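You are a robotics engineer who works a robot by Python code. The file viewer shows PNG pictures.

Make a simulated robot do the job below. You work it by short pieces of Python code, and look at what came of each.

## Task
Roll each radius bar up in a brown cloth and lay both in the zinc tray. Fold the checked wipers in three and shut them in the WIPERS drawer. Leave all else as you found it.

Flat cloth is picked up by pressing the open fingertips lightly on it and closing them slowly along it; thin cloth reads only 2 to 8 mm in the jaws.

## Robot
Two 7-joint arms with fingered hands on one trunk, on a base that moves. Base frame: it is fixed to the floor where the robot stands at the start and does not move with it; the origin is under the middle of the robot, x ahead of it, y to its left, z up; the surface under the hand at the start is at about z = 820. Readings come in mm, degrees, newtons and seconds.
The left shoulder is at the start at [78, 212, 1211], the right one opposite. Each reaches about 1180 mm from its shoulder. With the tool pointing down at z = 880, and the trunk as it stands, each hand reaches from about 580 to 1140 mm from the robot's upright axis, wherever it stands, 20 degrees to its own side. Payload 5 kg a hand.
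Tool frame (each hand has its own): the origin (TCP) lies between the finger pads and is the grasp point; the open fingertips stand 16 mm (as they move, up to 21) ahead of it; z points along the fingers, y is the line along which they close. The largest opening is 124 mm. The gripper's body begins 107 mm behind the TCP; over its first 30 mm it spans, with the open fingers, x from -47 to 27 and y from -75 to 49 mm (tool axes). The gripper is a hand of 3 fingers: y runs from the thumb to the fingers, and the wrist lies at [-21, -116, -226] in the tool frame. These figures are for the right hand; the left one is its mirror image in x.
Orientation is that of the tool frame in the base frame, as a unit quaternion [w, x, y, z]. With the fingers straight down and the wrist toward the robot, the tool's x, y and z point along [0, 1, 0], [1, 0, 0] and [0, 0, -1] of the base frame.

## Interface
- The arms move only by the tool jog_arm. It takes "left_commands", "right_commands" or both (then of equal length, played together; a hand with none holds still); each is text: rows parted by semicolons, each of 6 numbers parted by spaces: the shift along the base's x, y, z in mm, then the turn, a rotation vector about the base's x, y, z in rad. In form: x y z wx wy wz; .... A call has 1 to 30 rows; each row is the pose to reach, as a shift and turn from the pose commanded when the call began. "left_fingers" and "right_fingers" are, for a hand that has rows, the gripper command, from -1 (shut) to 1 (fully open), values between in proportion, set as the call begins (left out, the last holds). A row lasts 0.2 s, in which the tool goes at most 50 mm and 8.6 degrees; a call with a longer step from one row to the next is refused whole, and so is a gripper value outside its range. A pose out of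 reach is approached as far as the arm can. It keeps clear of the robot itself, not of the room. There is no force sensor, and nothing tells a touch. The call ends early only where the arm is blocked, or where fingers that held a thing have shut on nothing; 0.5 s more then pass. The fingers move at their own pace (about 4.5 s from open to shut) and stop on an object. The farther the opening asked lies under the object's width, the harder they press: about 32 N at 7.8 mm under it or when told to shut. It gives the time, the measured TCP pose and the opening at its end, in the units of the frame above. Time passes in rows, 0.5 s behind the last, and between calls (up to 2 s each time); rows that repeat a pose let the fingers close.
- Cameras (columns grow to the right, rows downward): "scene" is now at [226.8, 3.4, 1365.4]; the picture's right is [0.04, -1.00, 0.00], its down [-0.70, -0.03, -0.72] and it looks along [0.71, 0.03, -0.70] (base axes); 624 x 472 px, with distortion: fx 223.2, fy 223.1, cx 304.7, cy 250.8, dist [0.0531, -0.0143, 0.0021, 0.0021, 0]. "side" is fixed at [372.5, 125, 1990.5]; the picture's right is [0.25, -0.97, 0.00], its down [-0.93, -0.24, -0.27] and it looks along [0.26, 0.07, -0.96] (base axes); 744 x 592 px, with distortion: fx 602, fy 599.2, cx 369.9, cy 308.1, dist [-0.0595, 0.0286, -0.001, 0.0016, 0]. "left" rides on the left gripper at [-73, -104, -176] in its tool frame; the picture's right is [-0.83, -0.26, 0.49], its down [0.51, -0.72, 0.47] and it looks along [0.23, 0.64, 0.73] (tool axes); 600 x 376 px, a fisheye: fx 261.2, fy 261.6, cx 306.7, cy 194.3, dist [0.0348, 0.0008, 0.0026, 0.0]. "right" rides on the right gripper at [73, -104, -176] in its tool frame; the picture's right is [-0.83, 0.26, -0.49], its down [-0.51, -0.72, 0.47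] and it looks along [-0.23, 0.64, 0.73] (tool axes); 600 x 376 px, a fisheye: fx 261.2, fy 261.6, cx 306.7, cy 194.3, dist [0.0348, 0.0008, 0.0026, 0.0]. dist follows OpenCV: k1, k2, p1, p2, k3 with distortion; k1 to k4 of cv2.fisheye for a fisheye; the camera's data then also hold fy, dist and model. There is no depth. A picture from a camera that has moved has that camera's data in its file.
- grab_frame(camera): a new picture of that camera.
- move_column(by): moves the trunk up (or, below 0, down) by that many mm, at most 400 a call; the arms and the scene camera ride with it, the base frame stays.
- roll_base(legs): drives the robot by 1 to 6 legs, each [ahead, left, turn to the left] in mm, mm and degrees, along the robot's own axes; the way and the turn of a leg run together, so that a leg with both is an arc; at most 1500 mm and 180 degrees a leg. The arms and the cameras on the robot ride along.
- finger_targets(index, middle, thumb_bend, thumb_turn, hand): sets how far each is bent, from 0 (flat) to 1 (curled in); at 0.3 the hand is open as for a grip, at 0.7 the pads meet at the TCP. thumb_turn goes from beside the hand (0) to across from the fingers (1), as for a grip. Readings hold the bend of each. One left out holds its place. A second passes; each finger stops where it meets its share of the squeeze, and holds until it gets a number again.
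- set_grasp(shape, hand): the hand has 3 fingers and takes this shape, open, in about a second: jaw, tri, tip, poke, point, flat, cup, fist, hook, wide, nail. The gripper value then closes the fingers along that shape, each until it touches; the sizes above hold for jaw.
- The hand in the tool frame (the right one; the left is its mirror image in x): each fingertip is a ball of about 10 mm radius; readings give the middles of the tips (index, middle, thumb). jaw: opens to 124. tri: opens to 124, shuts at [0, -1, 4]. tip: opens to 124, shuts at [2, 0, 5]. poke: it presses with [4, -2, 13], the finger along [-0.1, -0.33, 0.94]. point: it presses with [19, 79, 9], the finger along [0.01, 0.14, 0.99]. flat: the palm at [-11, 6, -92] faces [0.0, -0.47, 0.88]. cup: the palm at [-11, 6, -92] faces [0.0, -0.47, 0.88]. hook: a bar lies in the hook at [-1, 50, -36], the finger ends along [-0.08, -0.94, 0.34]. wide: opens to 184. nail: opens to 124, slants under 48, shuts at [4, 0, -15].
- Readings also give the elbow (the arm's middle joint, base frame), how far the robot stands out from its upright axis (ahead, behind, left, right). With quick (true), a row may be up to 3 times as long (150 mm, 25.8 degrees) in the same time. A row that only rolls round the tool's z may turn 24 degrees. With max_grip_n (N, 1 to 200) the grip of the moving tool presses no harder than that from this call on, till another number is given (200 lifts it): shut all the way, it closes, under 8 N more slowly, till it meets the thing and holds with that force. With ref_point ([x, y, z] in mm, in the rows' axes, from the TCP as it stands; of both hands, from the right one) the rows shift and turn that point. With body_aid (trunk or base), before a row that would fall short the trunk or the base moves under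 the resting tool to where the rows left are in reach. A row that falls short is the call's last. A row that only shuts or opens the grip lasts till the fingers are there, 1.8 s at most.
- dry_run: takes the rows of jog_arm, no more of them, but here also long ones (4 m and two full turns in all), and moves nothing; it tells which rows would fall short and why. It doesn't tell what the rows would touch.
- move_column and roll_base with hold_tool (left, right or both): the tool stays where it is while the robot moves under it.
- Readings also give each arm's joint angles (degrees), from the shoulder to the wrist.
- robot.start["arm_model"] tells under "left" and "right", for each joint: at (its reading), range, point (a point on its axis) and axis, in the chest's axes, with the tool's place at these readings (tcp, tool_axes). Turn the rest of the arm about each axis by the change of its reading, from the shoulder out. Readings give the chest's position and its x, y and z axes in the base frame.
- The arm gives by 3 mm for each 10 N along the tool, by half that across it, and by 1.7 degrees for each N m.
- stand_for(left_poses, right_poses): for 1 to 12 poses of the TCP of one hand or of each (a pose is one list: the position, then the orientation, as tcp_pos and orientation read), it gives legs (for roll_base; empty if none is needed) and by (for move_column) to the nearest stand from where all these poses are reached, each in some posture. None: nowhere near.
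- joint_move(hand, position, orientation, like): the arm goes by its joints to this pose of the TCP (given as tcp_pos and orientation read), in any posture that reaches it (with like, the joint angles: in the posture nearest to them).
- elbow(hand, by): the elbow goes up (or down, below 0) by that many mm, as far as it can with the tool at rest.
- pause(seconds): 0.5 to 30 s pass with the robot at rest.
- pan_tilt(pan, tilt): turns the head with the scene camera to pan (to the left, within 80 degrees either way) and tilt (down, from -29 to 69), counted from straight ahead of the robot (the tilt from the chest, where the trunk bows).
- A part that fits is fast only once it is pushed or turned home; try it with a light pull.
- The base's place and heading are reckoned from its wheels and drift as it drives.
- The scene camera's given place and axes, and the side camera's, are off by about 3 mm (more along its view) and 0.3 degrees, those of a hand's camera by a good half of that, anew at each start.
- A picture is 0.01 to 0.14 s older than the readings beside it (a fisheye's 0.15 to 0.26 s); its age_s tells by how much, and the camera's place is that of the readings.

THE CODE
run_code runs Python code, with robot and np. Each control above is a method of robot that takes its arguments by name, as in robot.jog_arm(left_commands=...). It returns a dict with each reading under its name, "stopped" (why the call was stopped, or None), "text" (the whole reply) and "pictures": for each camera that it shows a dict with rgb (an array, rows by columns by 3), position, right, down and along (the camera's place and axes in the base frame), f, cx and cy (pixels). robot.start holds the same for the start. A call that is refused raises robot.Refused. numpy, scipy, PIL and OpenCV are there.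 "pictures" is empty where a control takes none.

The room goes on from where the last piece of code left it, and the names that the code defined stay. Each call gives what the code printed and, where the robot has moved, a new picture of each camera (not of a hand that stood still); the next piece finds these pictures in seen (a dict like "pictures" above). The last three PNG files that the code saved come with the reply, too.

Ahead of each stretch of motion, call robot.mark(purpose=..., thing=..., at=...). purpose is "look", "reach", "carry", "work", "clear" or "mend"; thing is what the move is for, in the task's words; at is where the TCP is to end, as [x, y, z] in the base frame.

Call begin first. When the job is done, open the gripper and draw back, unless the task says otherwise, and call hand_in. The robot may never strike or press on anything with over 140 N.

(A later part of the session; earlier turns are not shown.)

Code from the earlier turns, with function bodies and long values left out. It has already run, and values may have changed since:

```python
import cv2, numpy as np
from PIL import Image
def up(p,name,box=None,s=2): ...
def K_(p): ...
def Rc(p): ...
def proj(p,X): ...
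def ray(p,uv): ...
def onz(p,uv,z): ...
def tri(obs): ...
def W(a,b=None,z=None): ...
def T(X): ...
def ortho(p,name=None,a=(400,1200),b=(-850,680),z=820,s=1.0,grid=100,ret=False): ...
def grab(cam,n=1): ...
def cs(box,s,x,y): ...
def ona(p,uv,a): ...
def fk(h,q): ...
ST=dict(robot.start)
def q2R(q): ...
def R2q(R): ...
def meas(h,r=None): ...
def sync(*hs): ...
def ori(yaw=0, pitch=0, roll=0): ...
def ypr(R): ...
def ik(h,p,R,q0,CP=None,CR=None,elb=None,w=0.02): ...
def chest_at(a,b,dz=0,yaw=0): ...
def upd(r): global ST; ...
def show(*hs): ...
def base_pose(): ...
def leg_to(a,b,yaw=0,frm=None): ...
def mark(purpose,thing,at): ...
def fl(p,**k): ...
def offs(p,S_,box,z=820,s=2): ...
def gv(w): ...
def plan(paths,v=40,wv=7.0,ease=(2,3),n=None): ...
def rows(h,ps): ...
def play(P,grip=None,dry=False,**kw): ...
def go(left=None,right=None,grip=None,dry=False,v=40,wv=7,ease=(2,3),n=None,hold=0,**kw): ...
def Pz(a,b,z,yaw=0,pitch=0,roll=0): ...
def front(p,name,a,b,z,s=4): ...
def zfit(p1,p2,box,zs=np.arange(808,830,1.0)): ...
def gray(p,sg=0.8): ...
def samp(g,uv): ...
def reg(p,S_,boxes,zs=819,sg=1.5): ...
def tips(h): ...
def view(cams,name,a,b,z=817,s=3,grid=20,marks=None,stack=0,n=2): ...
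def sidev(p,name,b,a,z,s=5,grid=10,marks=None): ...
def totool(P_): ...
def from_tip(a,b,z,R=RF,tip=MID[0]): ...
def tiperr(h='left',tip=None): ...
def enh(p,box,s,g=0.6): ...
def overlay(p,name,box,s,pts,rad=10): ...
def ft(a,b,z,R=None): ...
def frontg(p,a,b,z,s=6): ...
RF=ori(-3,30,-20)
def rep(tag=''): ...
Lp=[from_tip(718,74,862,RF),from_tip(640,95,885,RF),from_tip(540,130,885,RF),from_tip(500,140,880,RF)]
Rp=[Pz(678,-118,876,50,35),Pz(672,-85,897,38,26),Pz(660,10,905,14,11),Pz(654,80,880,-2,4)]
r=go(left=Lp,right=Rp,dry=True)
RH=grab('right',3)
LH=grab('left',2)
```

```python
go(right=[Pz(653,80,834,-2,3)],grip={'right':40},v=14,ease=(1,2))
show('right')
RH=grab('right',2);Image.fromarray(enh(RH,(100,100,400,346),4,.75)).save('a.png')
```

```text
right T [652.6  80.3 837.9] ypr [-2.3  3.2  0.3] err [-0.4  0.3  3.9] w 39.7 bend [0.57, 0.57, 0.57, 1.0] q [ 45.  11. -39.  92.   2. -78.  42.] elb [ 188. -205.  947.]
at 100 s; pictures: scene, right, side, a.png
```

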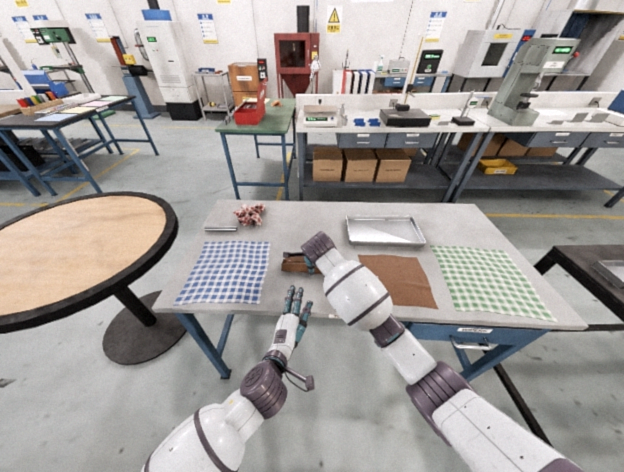

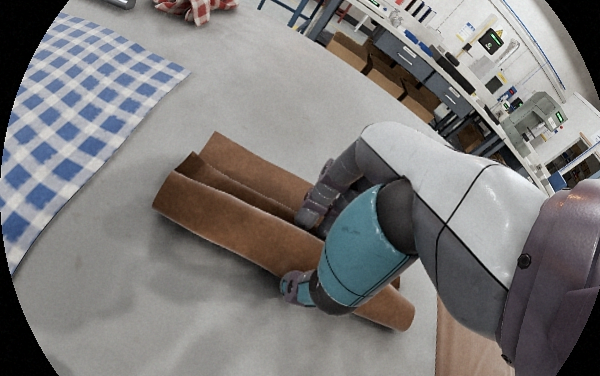

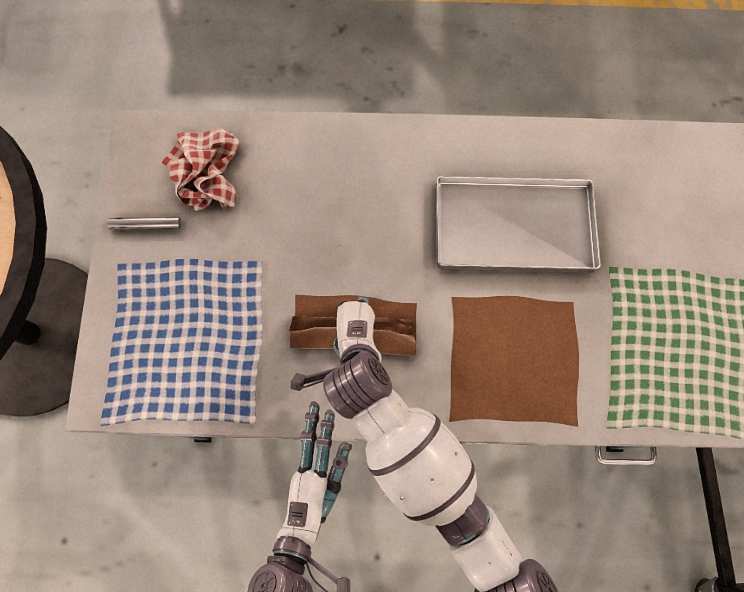

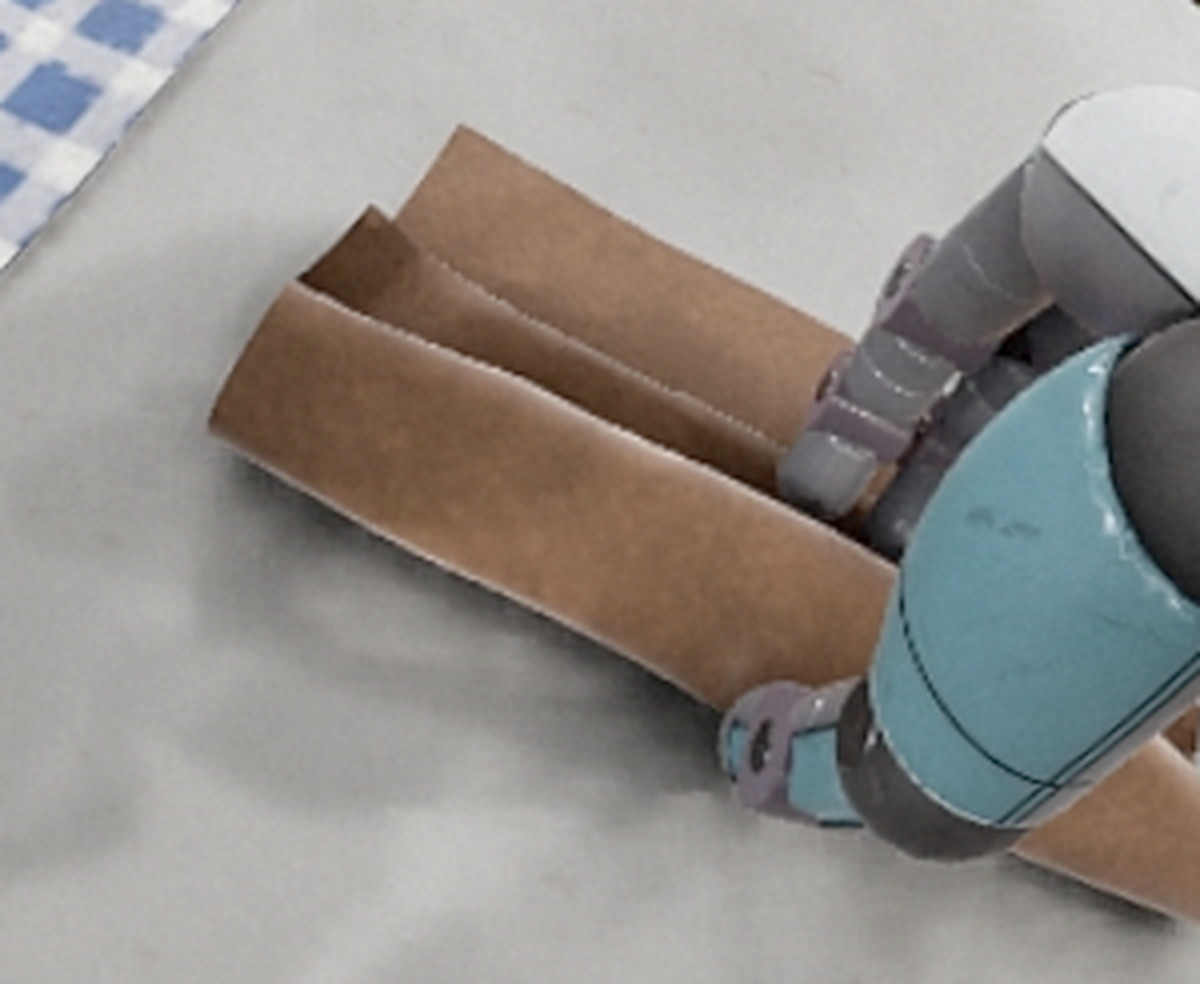

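```python
go(right=[Pz(655,80,837,-2,3)],grip={'right':10},n=3,hold=3)
show('right'); print(ST['right_fingertips'],T(tips('right')))
RH=grab('right',2);Image.fromarray(enh(RH,(100,100,400,346),4,.75)).save('a.png')
```

```text
right T [654.6  80.9 839.2] ypr [-2.3  3.4  0.4] err [-0.4  0.9  2.2] w 16.0 bend [0.66, 0.65, 0.63, 1.0] q [ 46.  11. -39.  92.   1. -78.  42.] elb [ 189. -204.  948.]
[[9.1, 16.8, 4.4], [-15.5, 18.1, 5.1], [-0.3, -23.1, 3.9]] [[672.   89.3 835.9]
 [672.3  64.7 835.1]
 [631.8  81.6 833.9]]
at 101 s; pictures: scene, right, side, a.png
```

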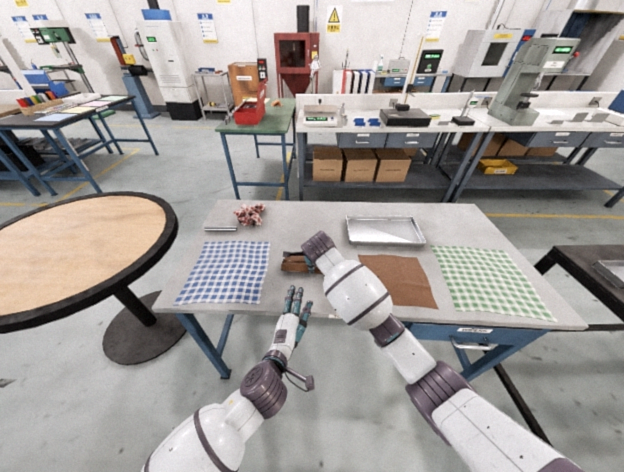

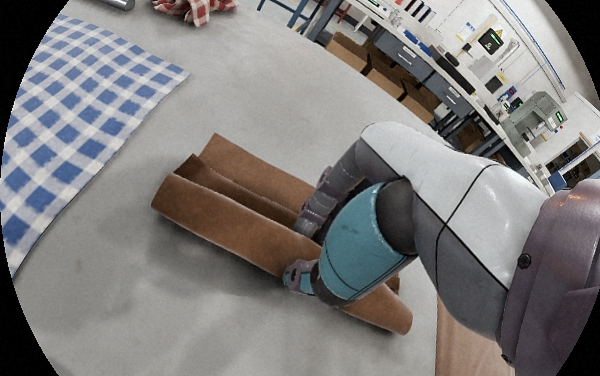

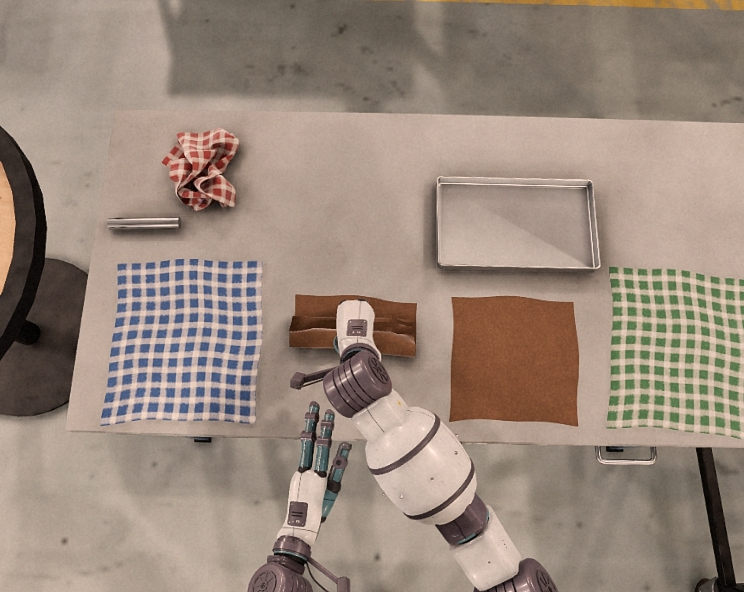

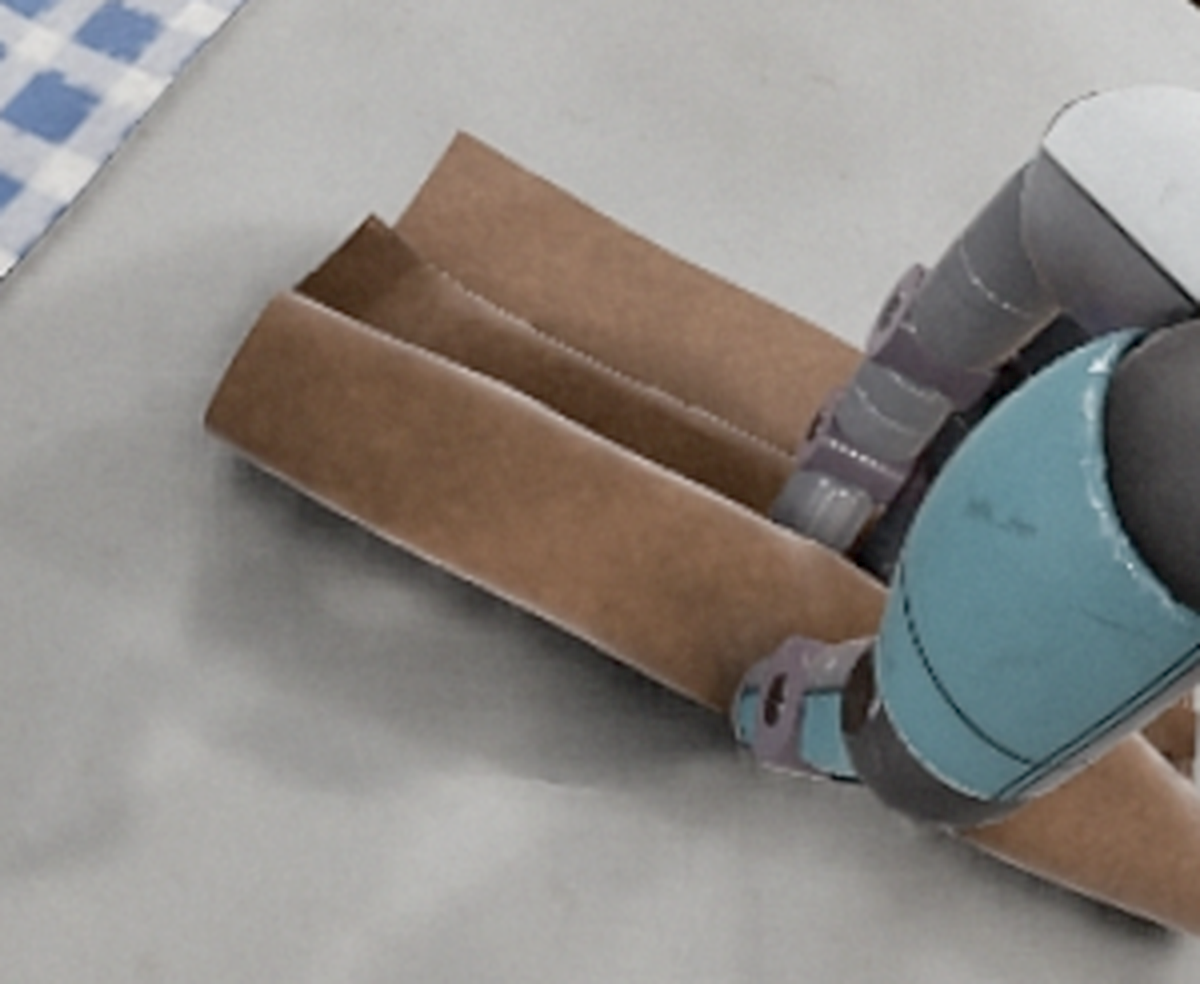

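```python
BC=np.array([0,-2.7,5.5])
def bp(a,z,pitch,b=80,yaw=-2):
    R=ori(yaw,pitch); return (W(a,b,z)-R@BC,R)
Rp=[bp(652,846,0),bp(651,861,-15),bp(650,867,-40)]
r=go(right=Rp,dry=True)
if 'every row' in r['text']: go(right=Rp,v=8,wv=5)
show('right'); print(ST['right_fingertips'])
RH=grab('right',2);Image.fromarray(enh(RH,(100,100,440,376),4,.75)).save('a.png')
view(['side'],'b.png',(590,760),(-70,240),z=845,s=4)
LH=grab('left',2);Image.fromarray(frontg(LH,650,(-70,200),(795,900),s=5)).save('c.png')
```

```text
DRY 9 every row is in reach
right fingertips at the last pose, as now bent (base frame): [[628.0, 236.0, 855.0], [633.0, 213.0, 855.0], [600.0, 221.0, 882.0]]
right T [655.   80.3 870.4] ypr [ -2.2 -39.7   0.1] err [-0.6  0.5  0.9] w 9.9 bend [0.67, 0.67, 0.67, 1.0] q [ 70.   8. -48.  59.  44. -99.  37.] elb [ 332. -173. 1090.]
[[8.2, 14.2, 5.4], [-14.7, 14.4, 4.8], [-1.3, -16.2, 3.1]]
at 104 s; pictures: scene, right, side, a.png, b.png, c.png
```

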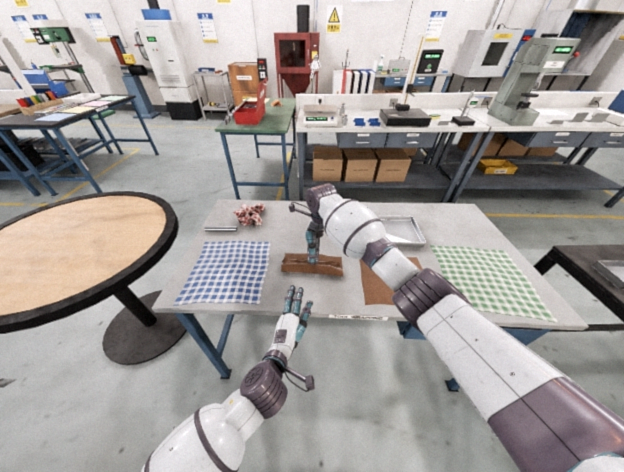

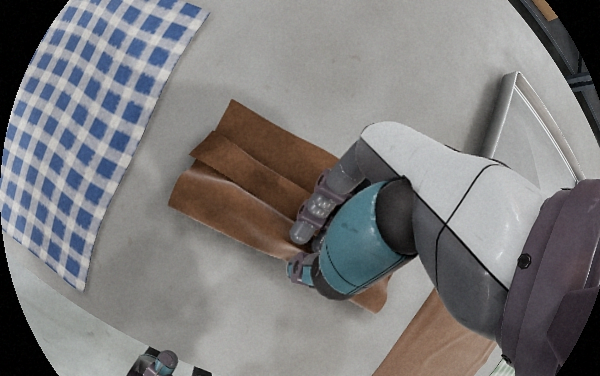

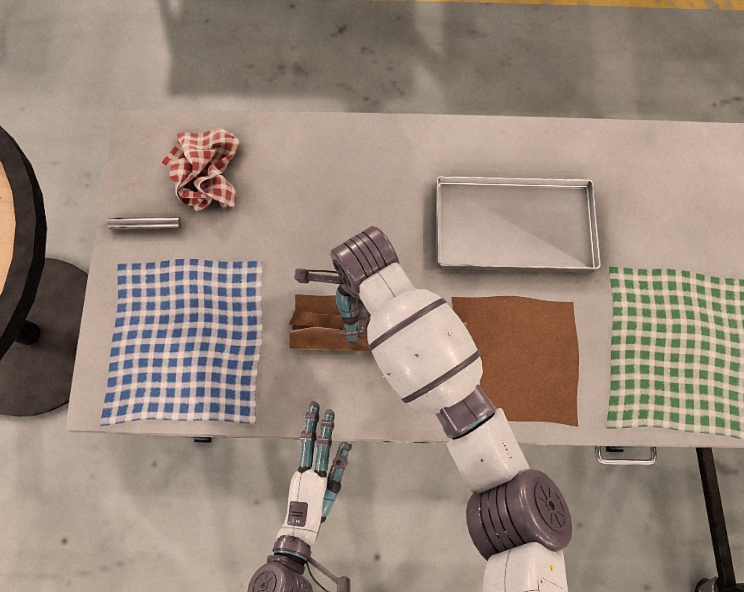

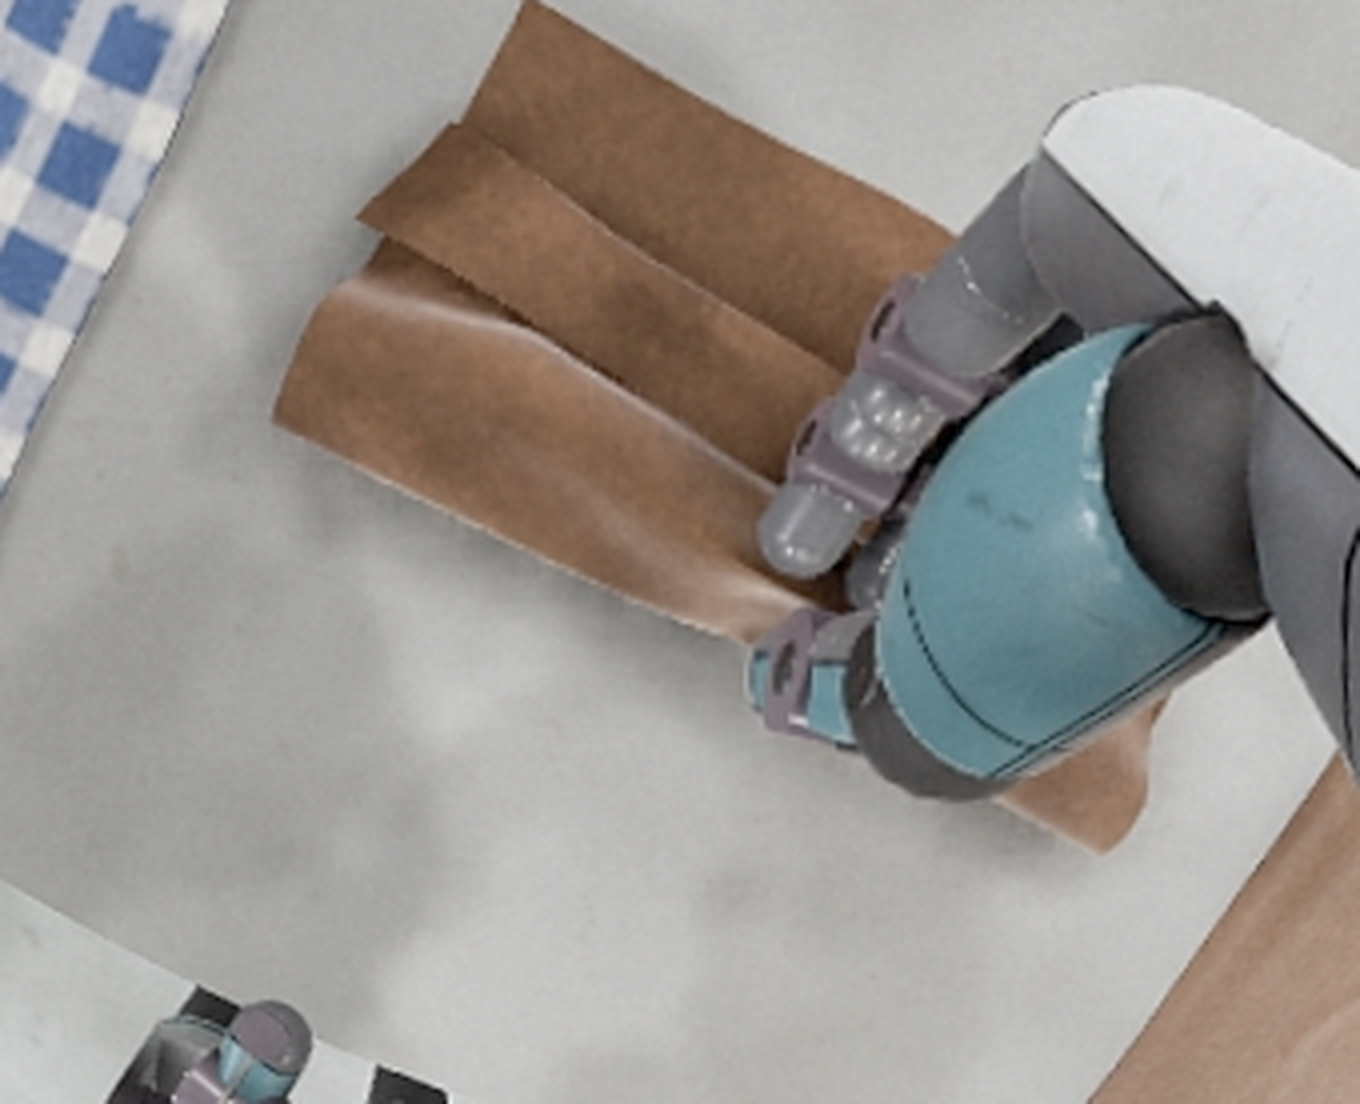

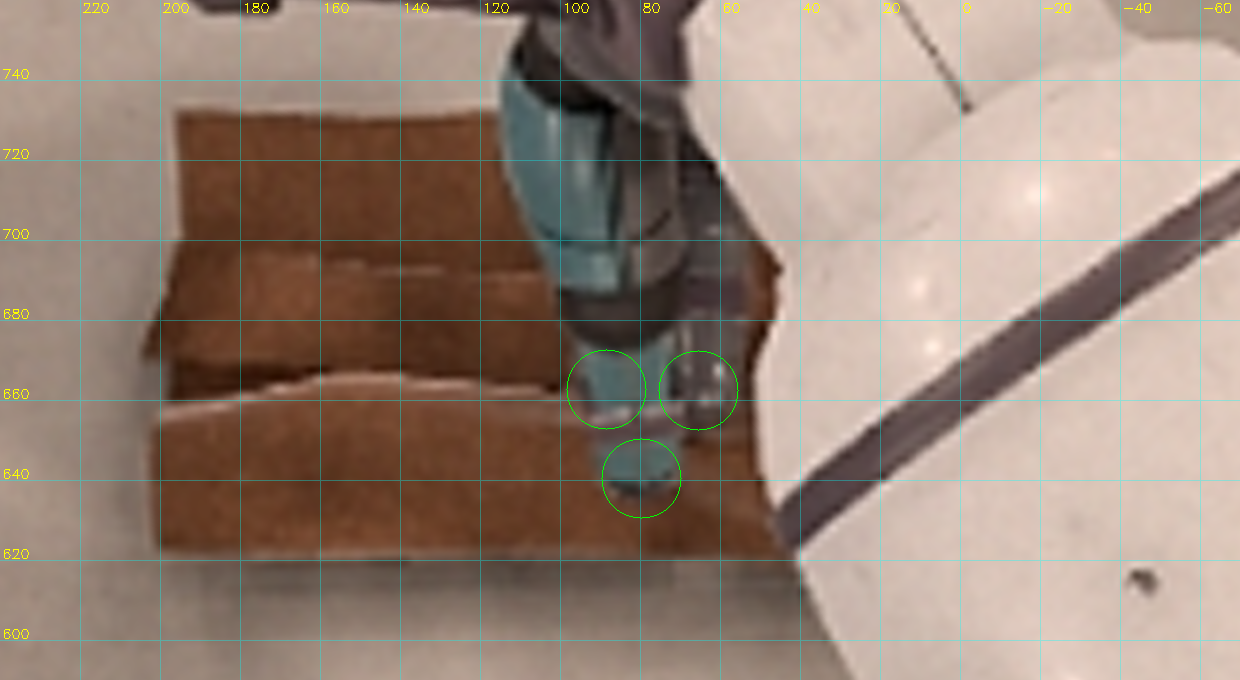

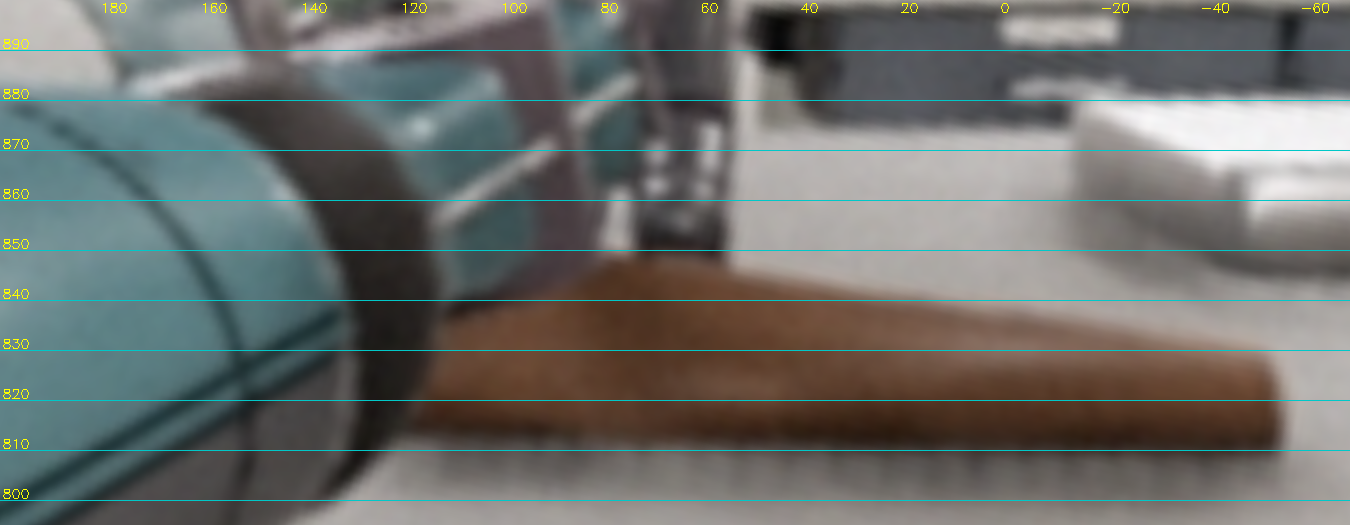

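```python
mark('mend','brown cloth',W(680,183,836))
go(right=[Pz(655,76,885,0,-32),Pz(664,25,898,4,-14),Pz(676,-18,890,6,0)],left=[Pz(440,125,845,-3,25,-15),Pz(560,168,888,-5,12,-6),Pz(676,184,888,-6,0)],grip={'right':40})
r=upd(robot.set_grasp(shape='jaw',hand='left'))
show()
RH=grab('right',3);LH=grab('left',3);S=grab('side',3)
Image.fromarray(enh(RH,(40,60,360,350),4,.75)).save('a.png');Image.fromarray(enh(LH,(270,60,590,350),4,.75)).save('b.png')
view([RH,LH],'c.png',(600,760),(-80,240),z=826,s=4)
```

```text
left T [675.1 183.6 888. ] ypr [-6.  -0.3 -0.2] err [-0.9 -0.4  0. ] w 117.8 bend [0.29, 0.29, 0.33, 0.9] q [ 54.  26. -42.  94.  24. -76.  35.] elb [ 221.  481. 1016.]
right T [675.6 -17.6 890.7] ypr [5.6 0.3 0.2] err [-0.4  0.4  0.7] w 39.7 bend [0.57, 0.57, 0.58, 1.0] q [ 58.  29. -50.  94.  27. -73.  41.] elb [ 237. -344. 1045.]
at 108 s; pictures: scene, right, left, side, a.png, b.png, c.png
```

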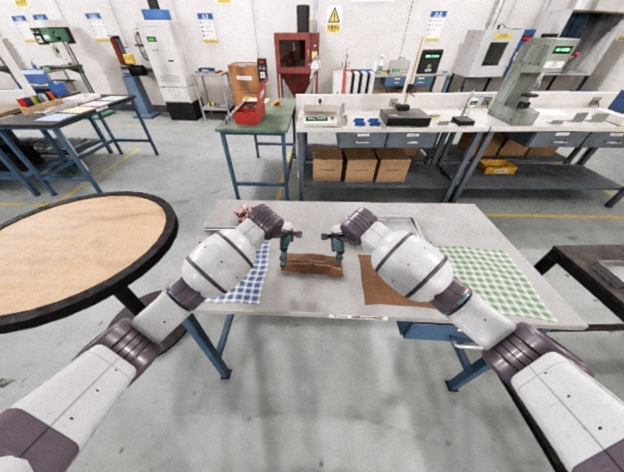

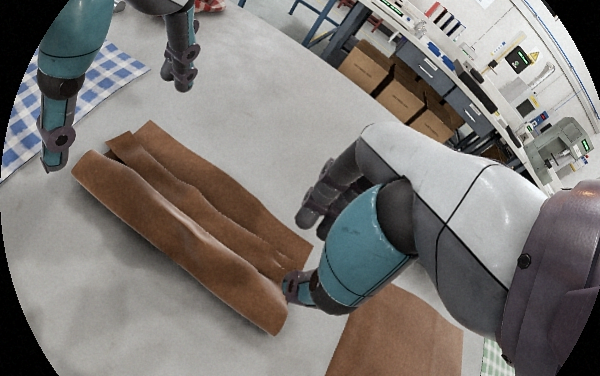

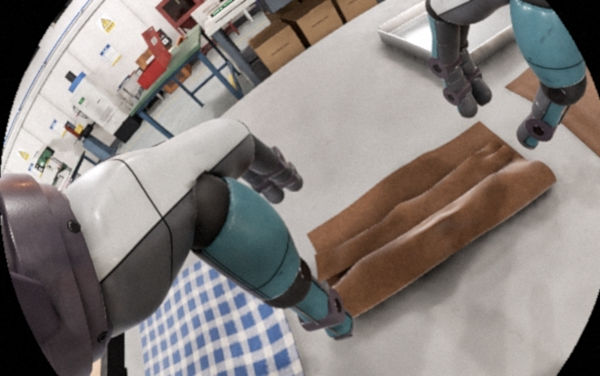

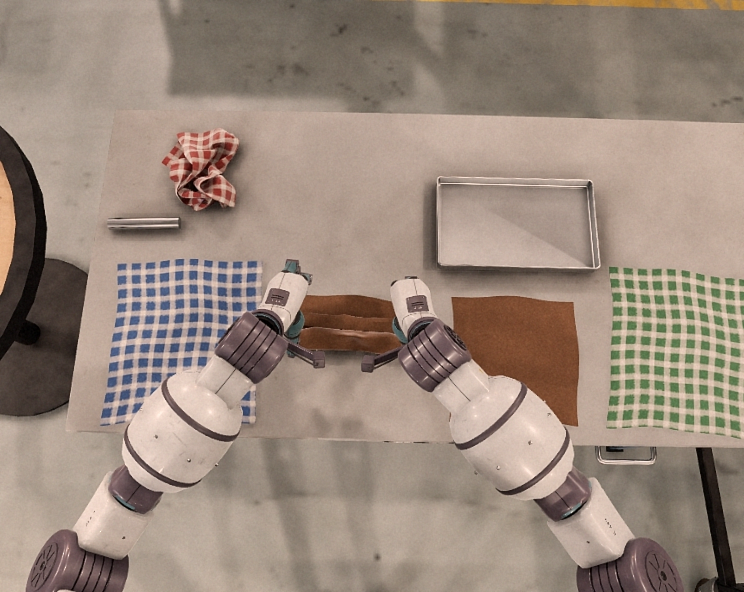

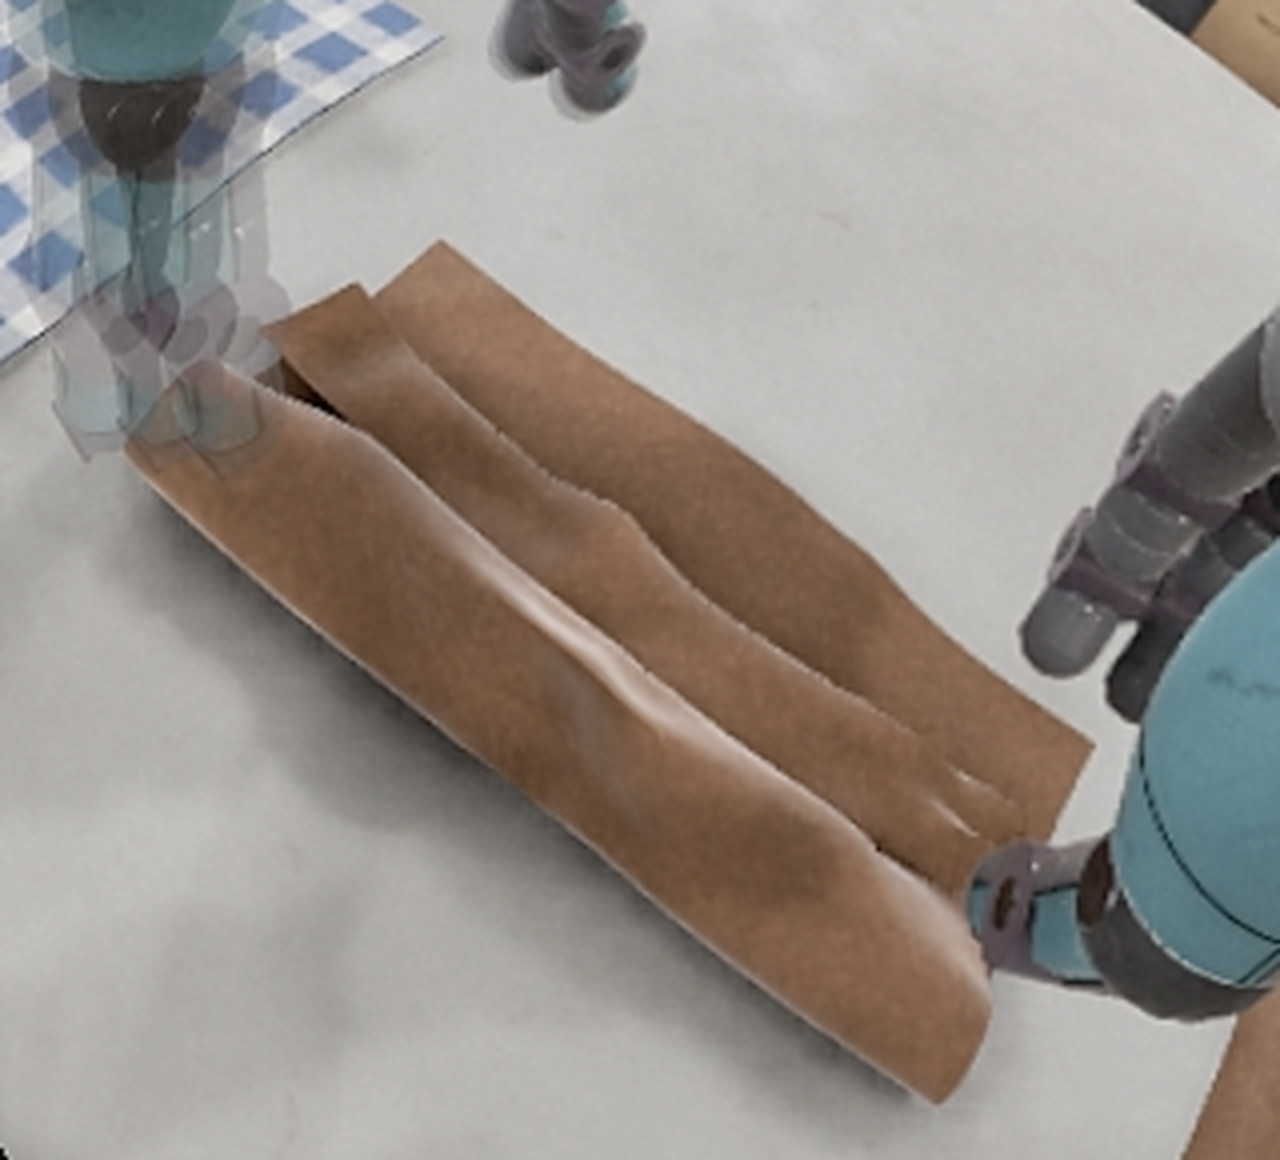

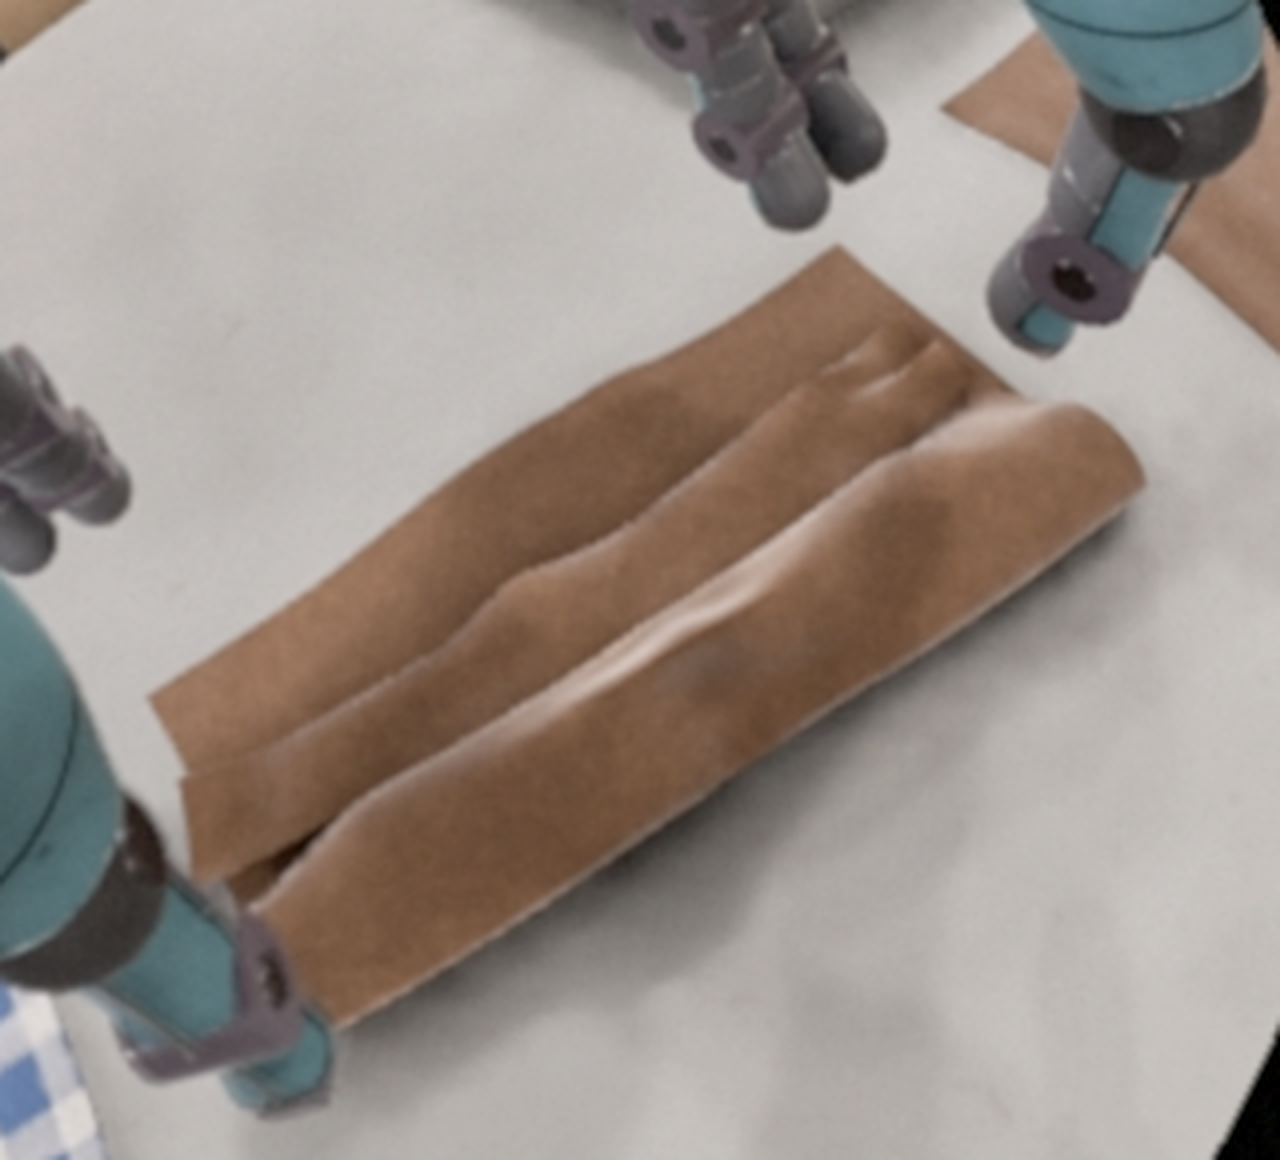

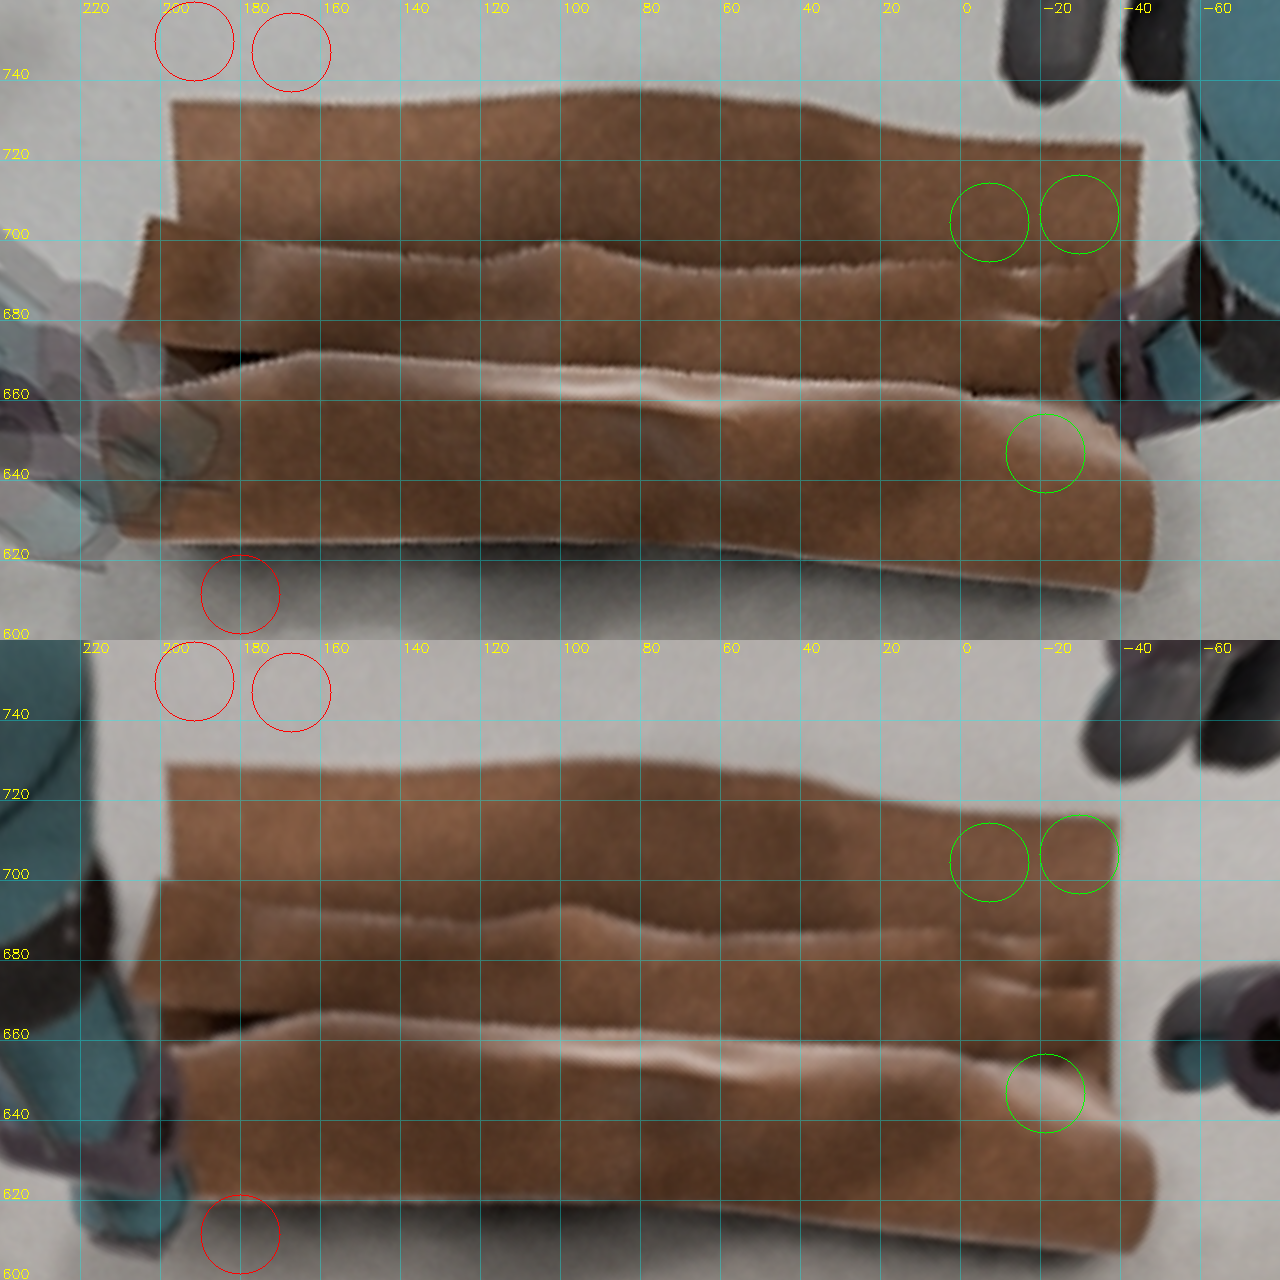

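```python
go(left=[Pz(680,183,875,-6),Pz(682,183,858,-6)],right=[Pz(677,-20,878,6),Pz(678,-20,861,6)],grip={'left':34,'right':36},n=14,ease=(0,1))
go(left=[Pz(682,183,834.5,-6)],right=[Pz(678,-20,838,6)],v=12,ease=(1,2))
show()
go(left=[Pz(682,183,834.5,-6)],right=[Pz(678,-20,838,6)],grip={'left':0,'right':0},n=8)
show(); print(ST['left_fingertips'],ST['right_fingertips'])
RH=grab('right',2);LH=grab('left',2)
Image.fromarray(enh(RH,(40,40,360,330),4,.75)).save('a.png');Image.fromarray(enh(LH,(270,40,590,330),4,.75)).save('b.png')
```

```text
left T [681.6 183.2 834.2] ypr [-5.9 -0.3 -0.2] err [-0.4  0.2 -0.3] w 34.6 bend [0.59, 0.59, 0.59, 1.0] q [ 52.  25. -43.  89.  22. -70.  34.] elb [ 212.  473. 1004.]
right T [677.6 -19.8 838.4] ypr [5.6 0.3 0.2] err [-0.4  0.2  0.4] w 37.8 bend [0.58, 0.58, 0.57, 1.0] q [ 56.  29. -51.  90.  25. -68.  41.] elb [ 227. -339. 1031.]
left T [681.5 183.2 834.3] ypr [-5.9 -0.3 -0.2] err [-0.5  0.2 -0.2] w 0.0 bend [0.7, 0.72, 0.7, 1.0] q [ 52.  25. -43.  89.  22. -70.  34.] elb [ 212.  473. 1004.]
right T [677.5 -19.7 839.2] ypr [5.6 0.3 0.2] err [-0.5  0.3  1.2] w 0.0 bend [0.7, 0.72, 0.7, 1.0] q [ 56.  29. -51.  90.  25. -68.  41.] elb [ 227. -339. 1031.]
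[[-9.7, 4.7, 4.7], [17.2, -0.7, 3.9], [2.1, -4.3, 2.9]] [[9.4, 2.8, 4.4], [-10.8, -0.8, 4.5], [-0.4, -7.1, 2.5]]
at 117 s; pictures: scene, right, left, side, a.png, b.png
```

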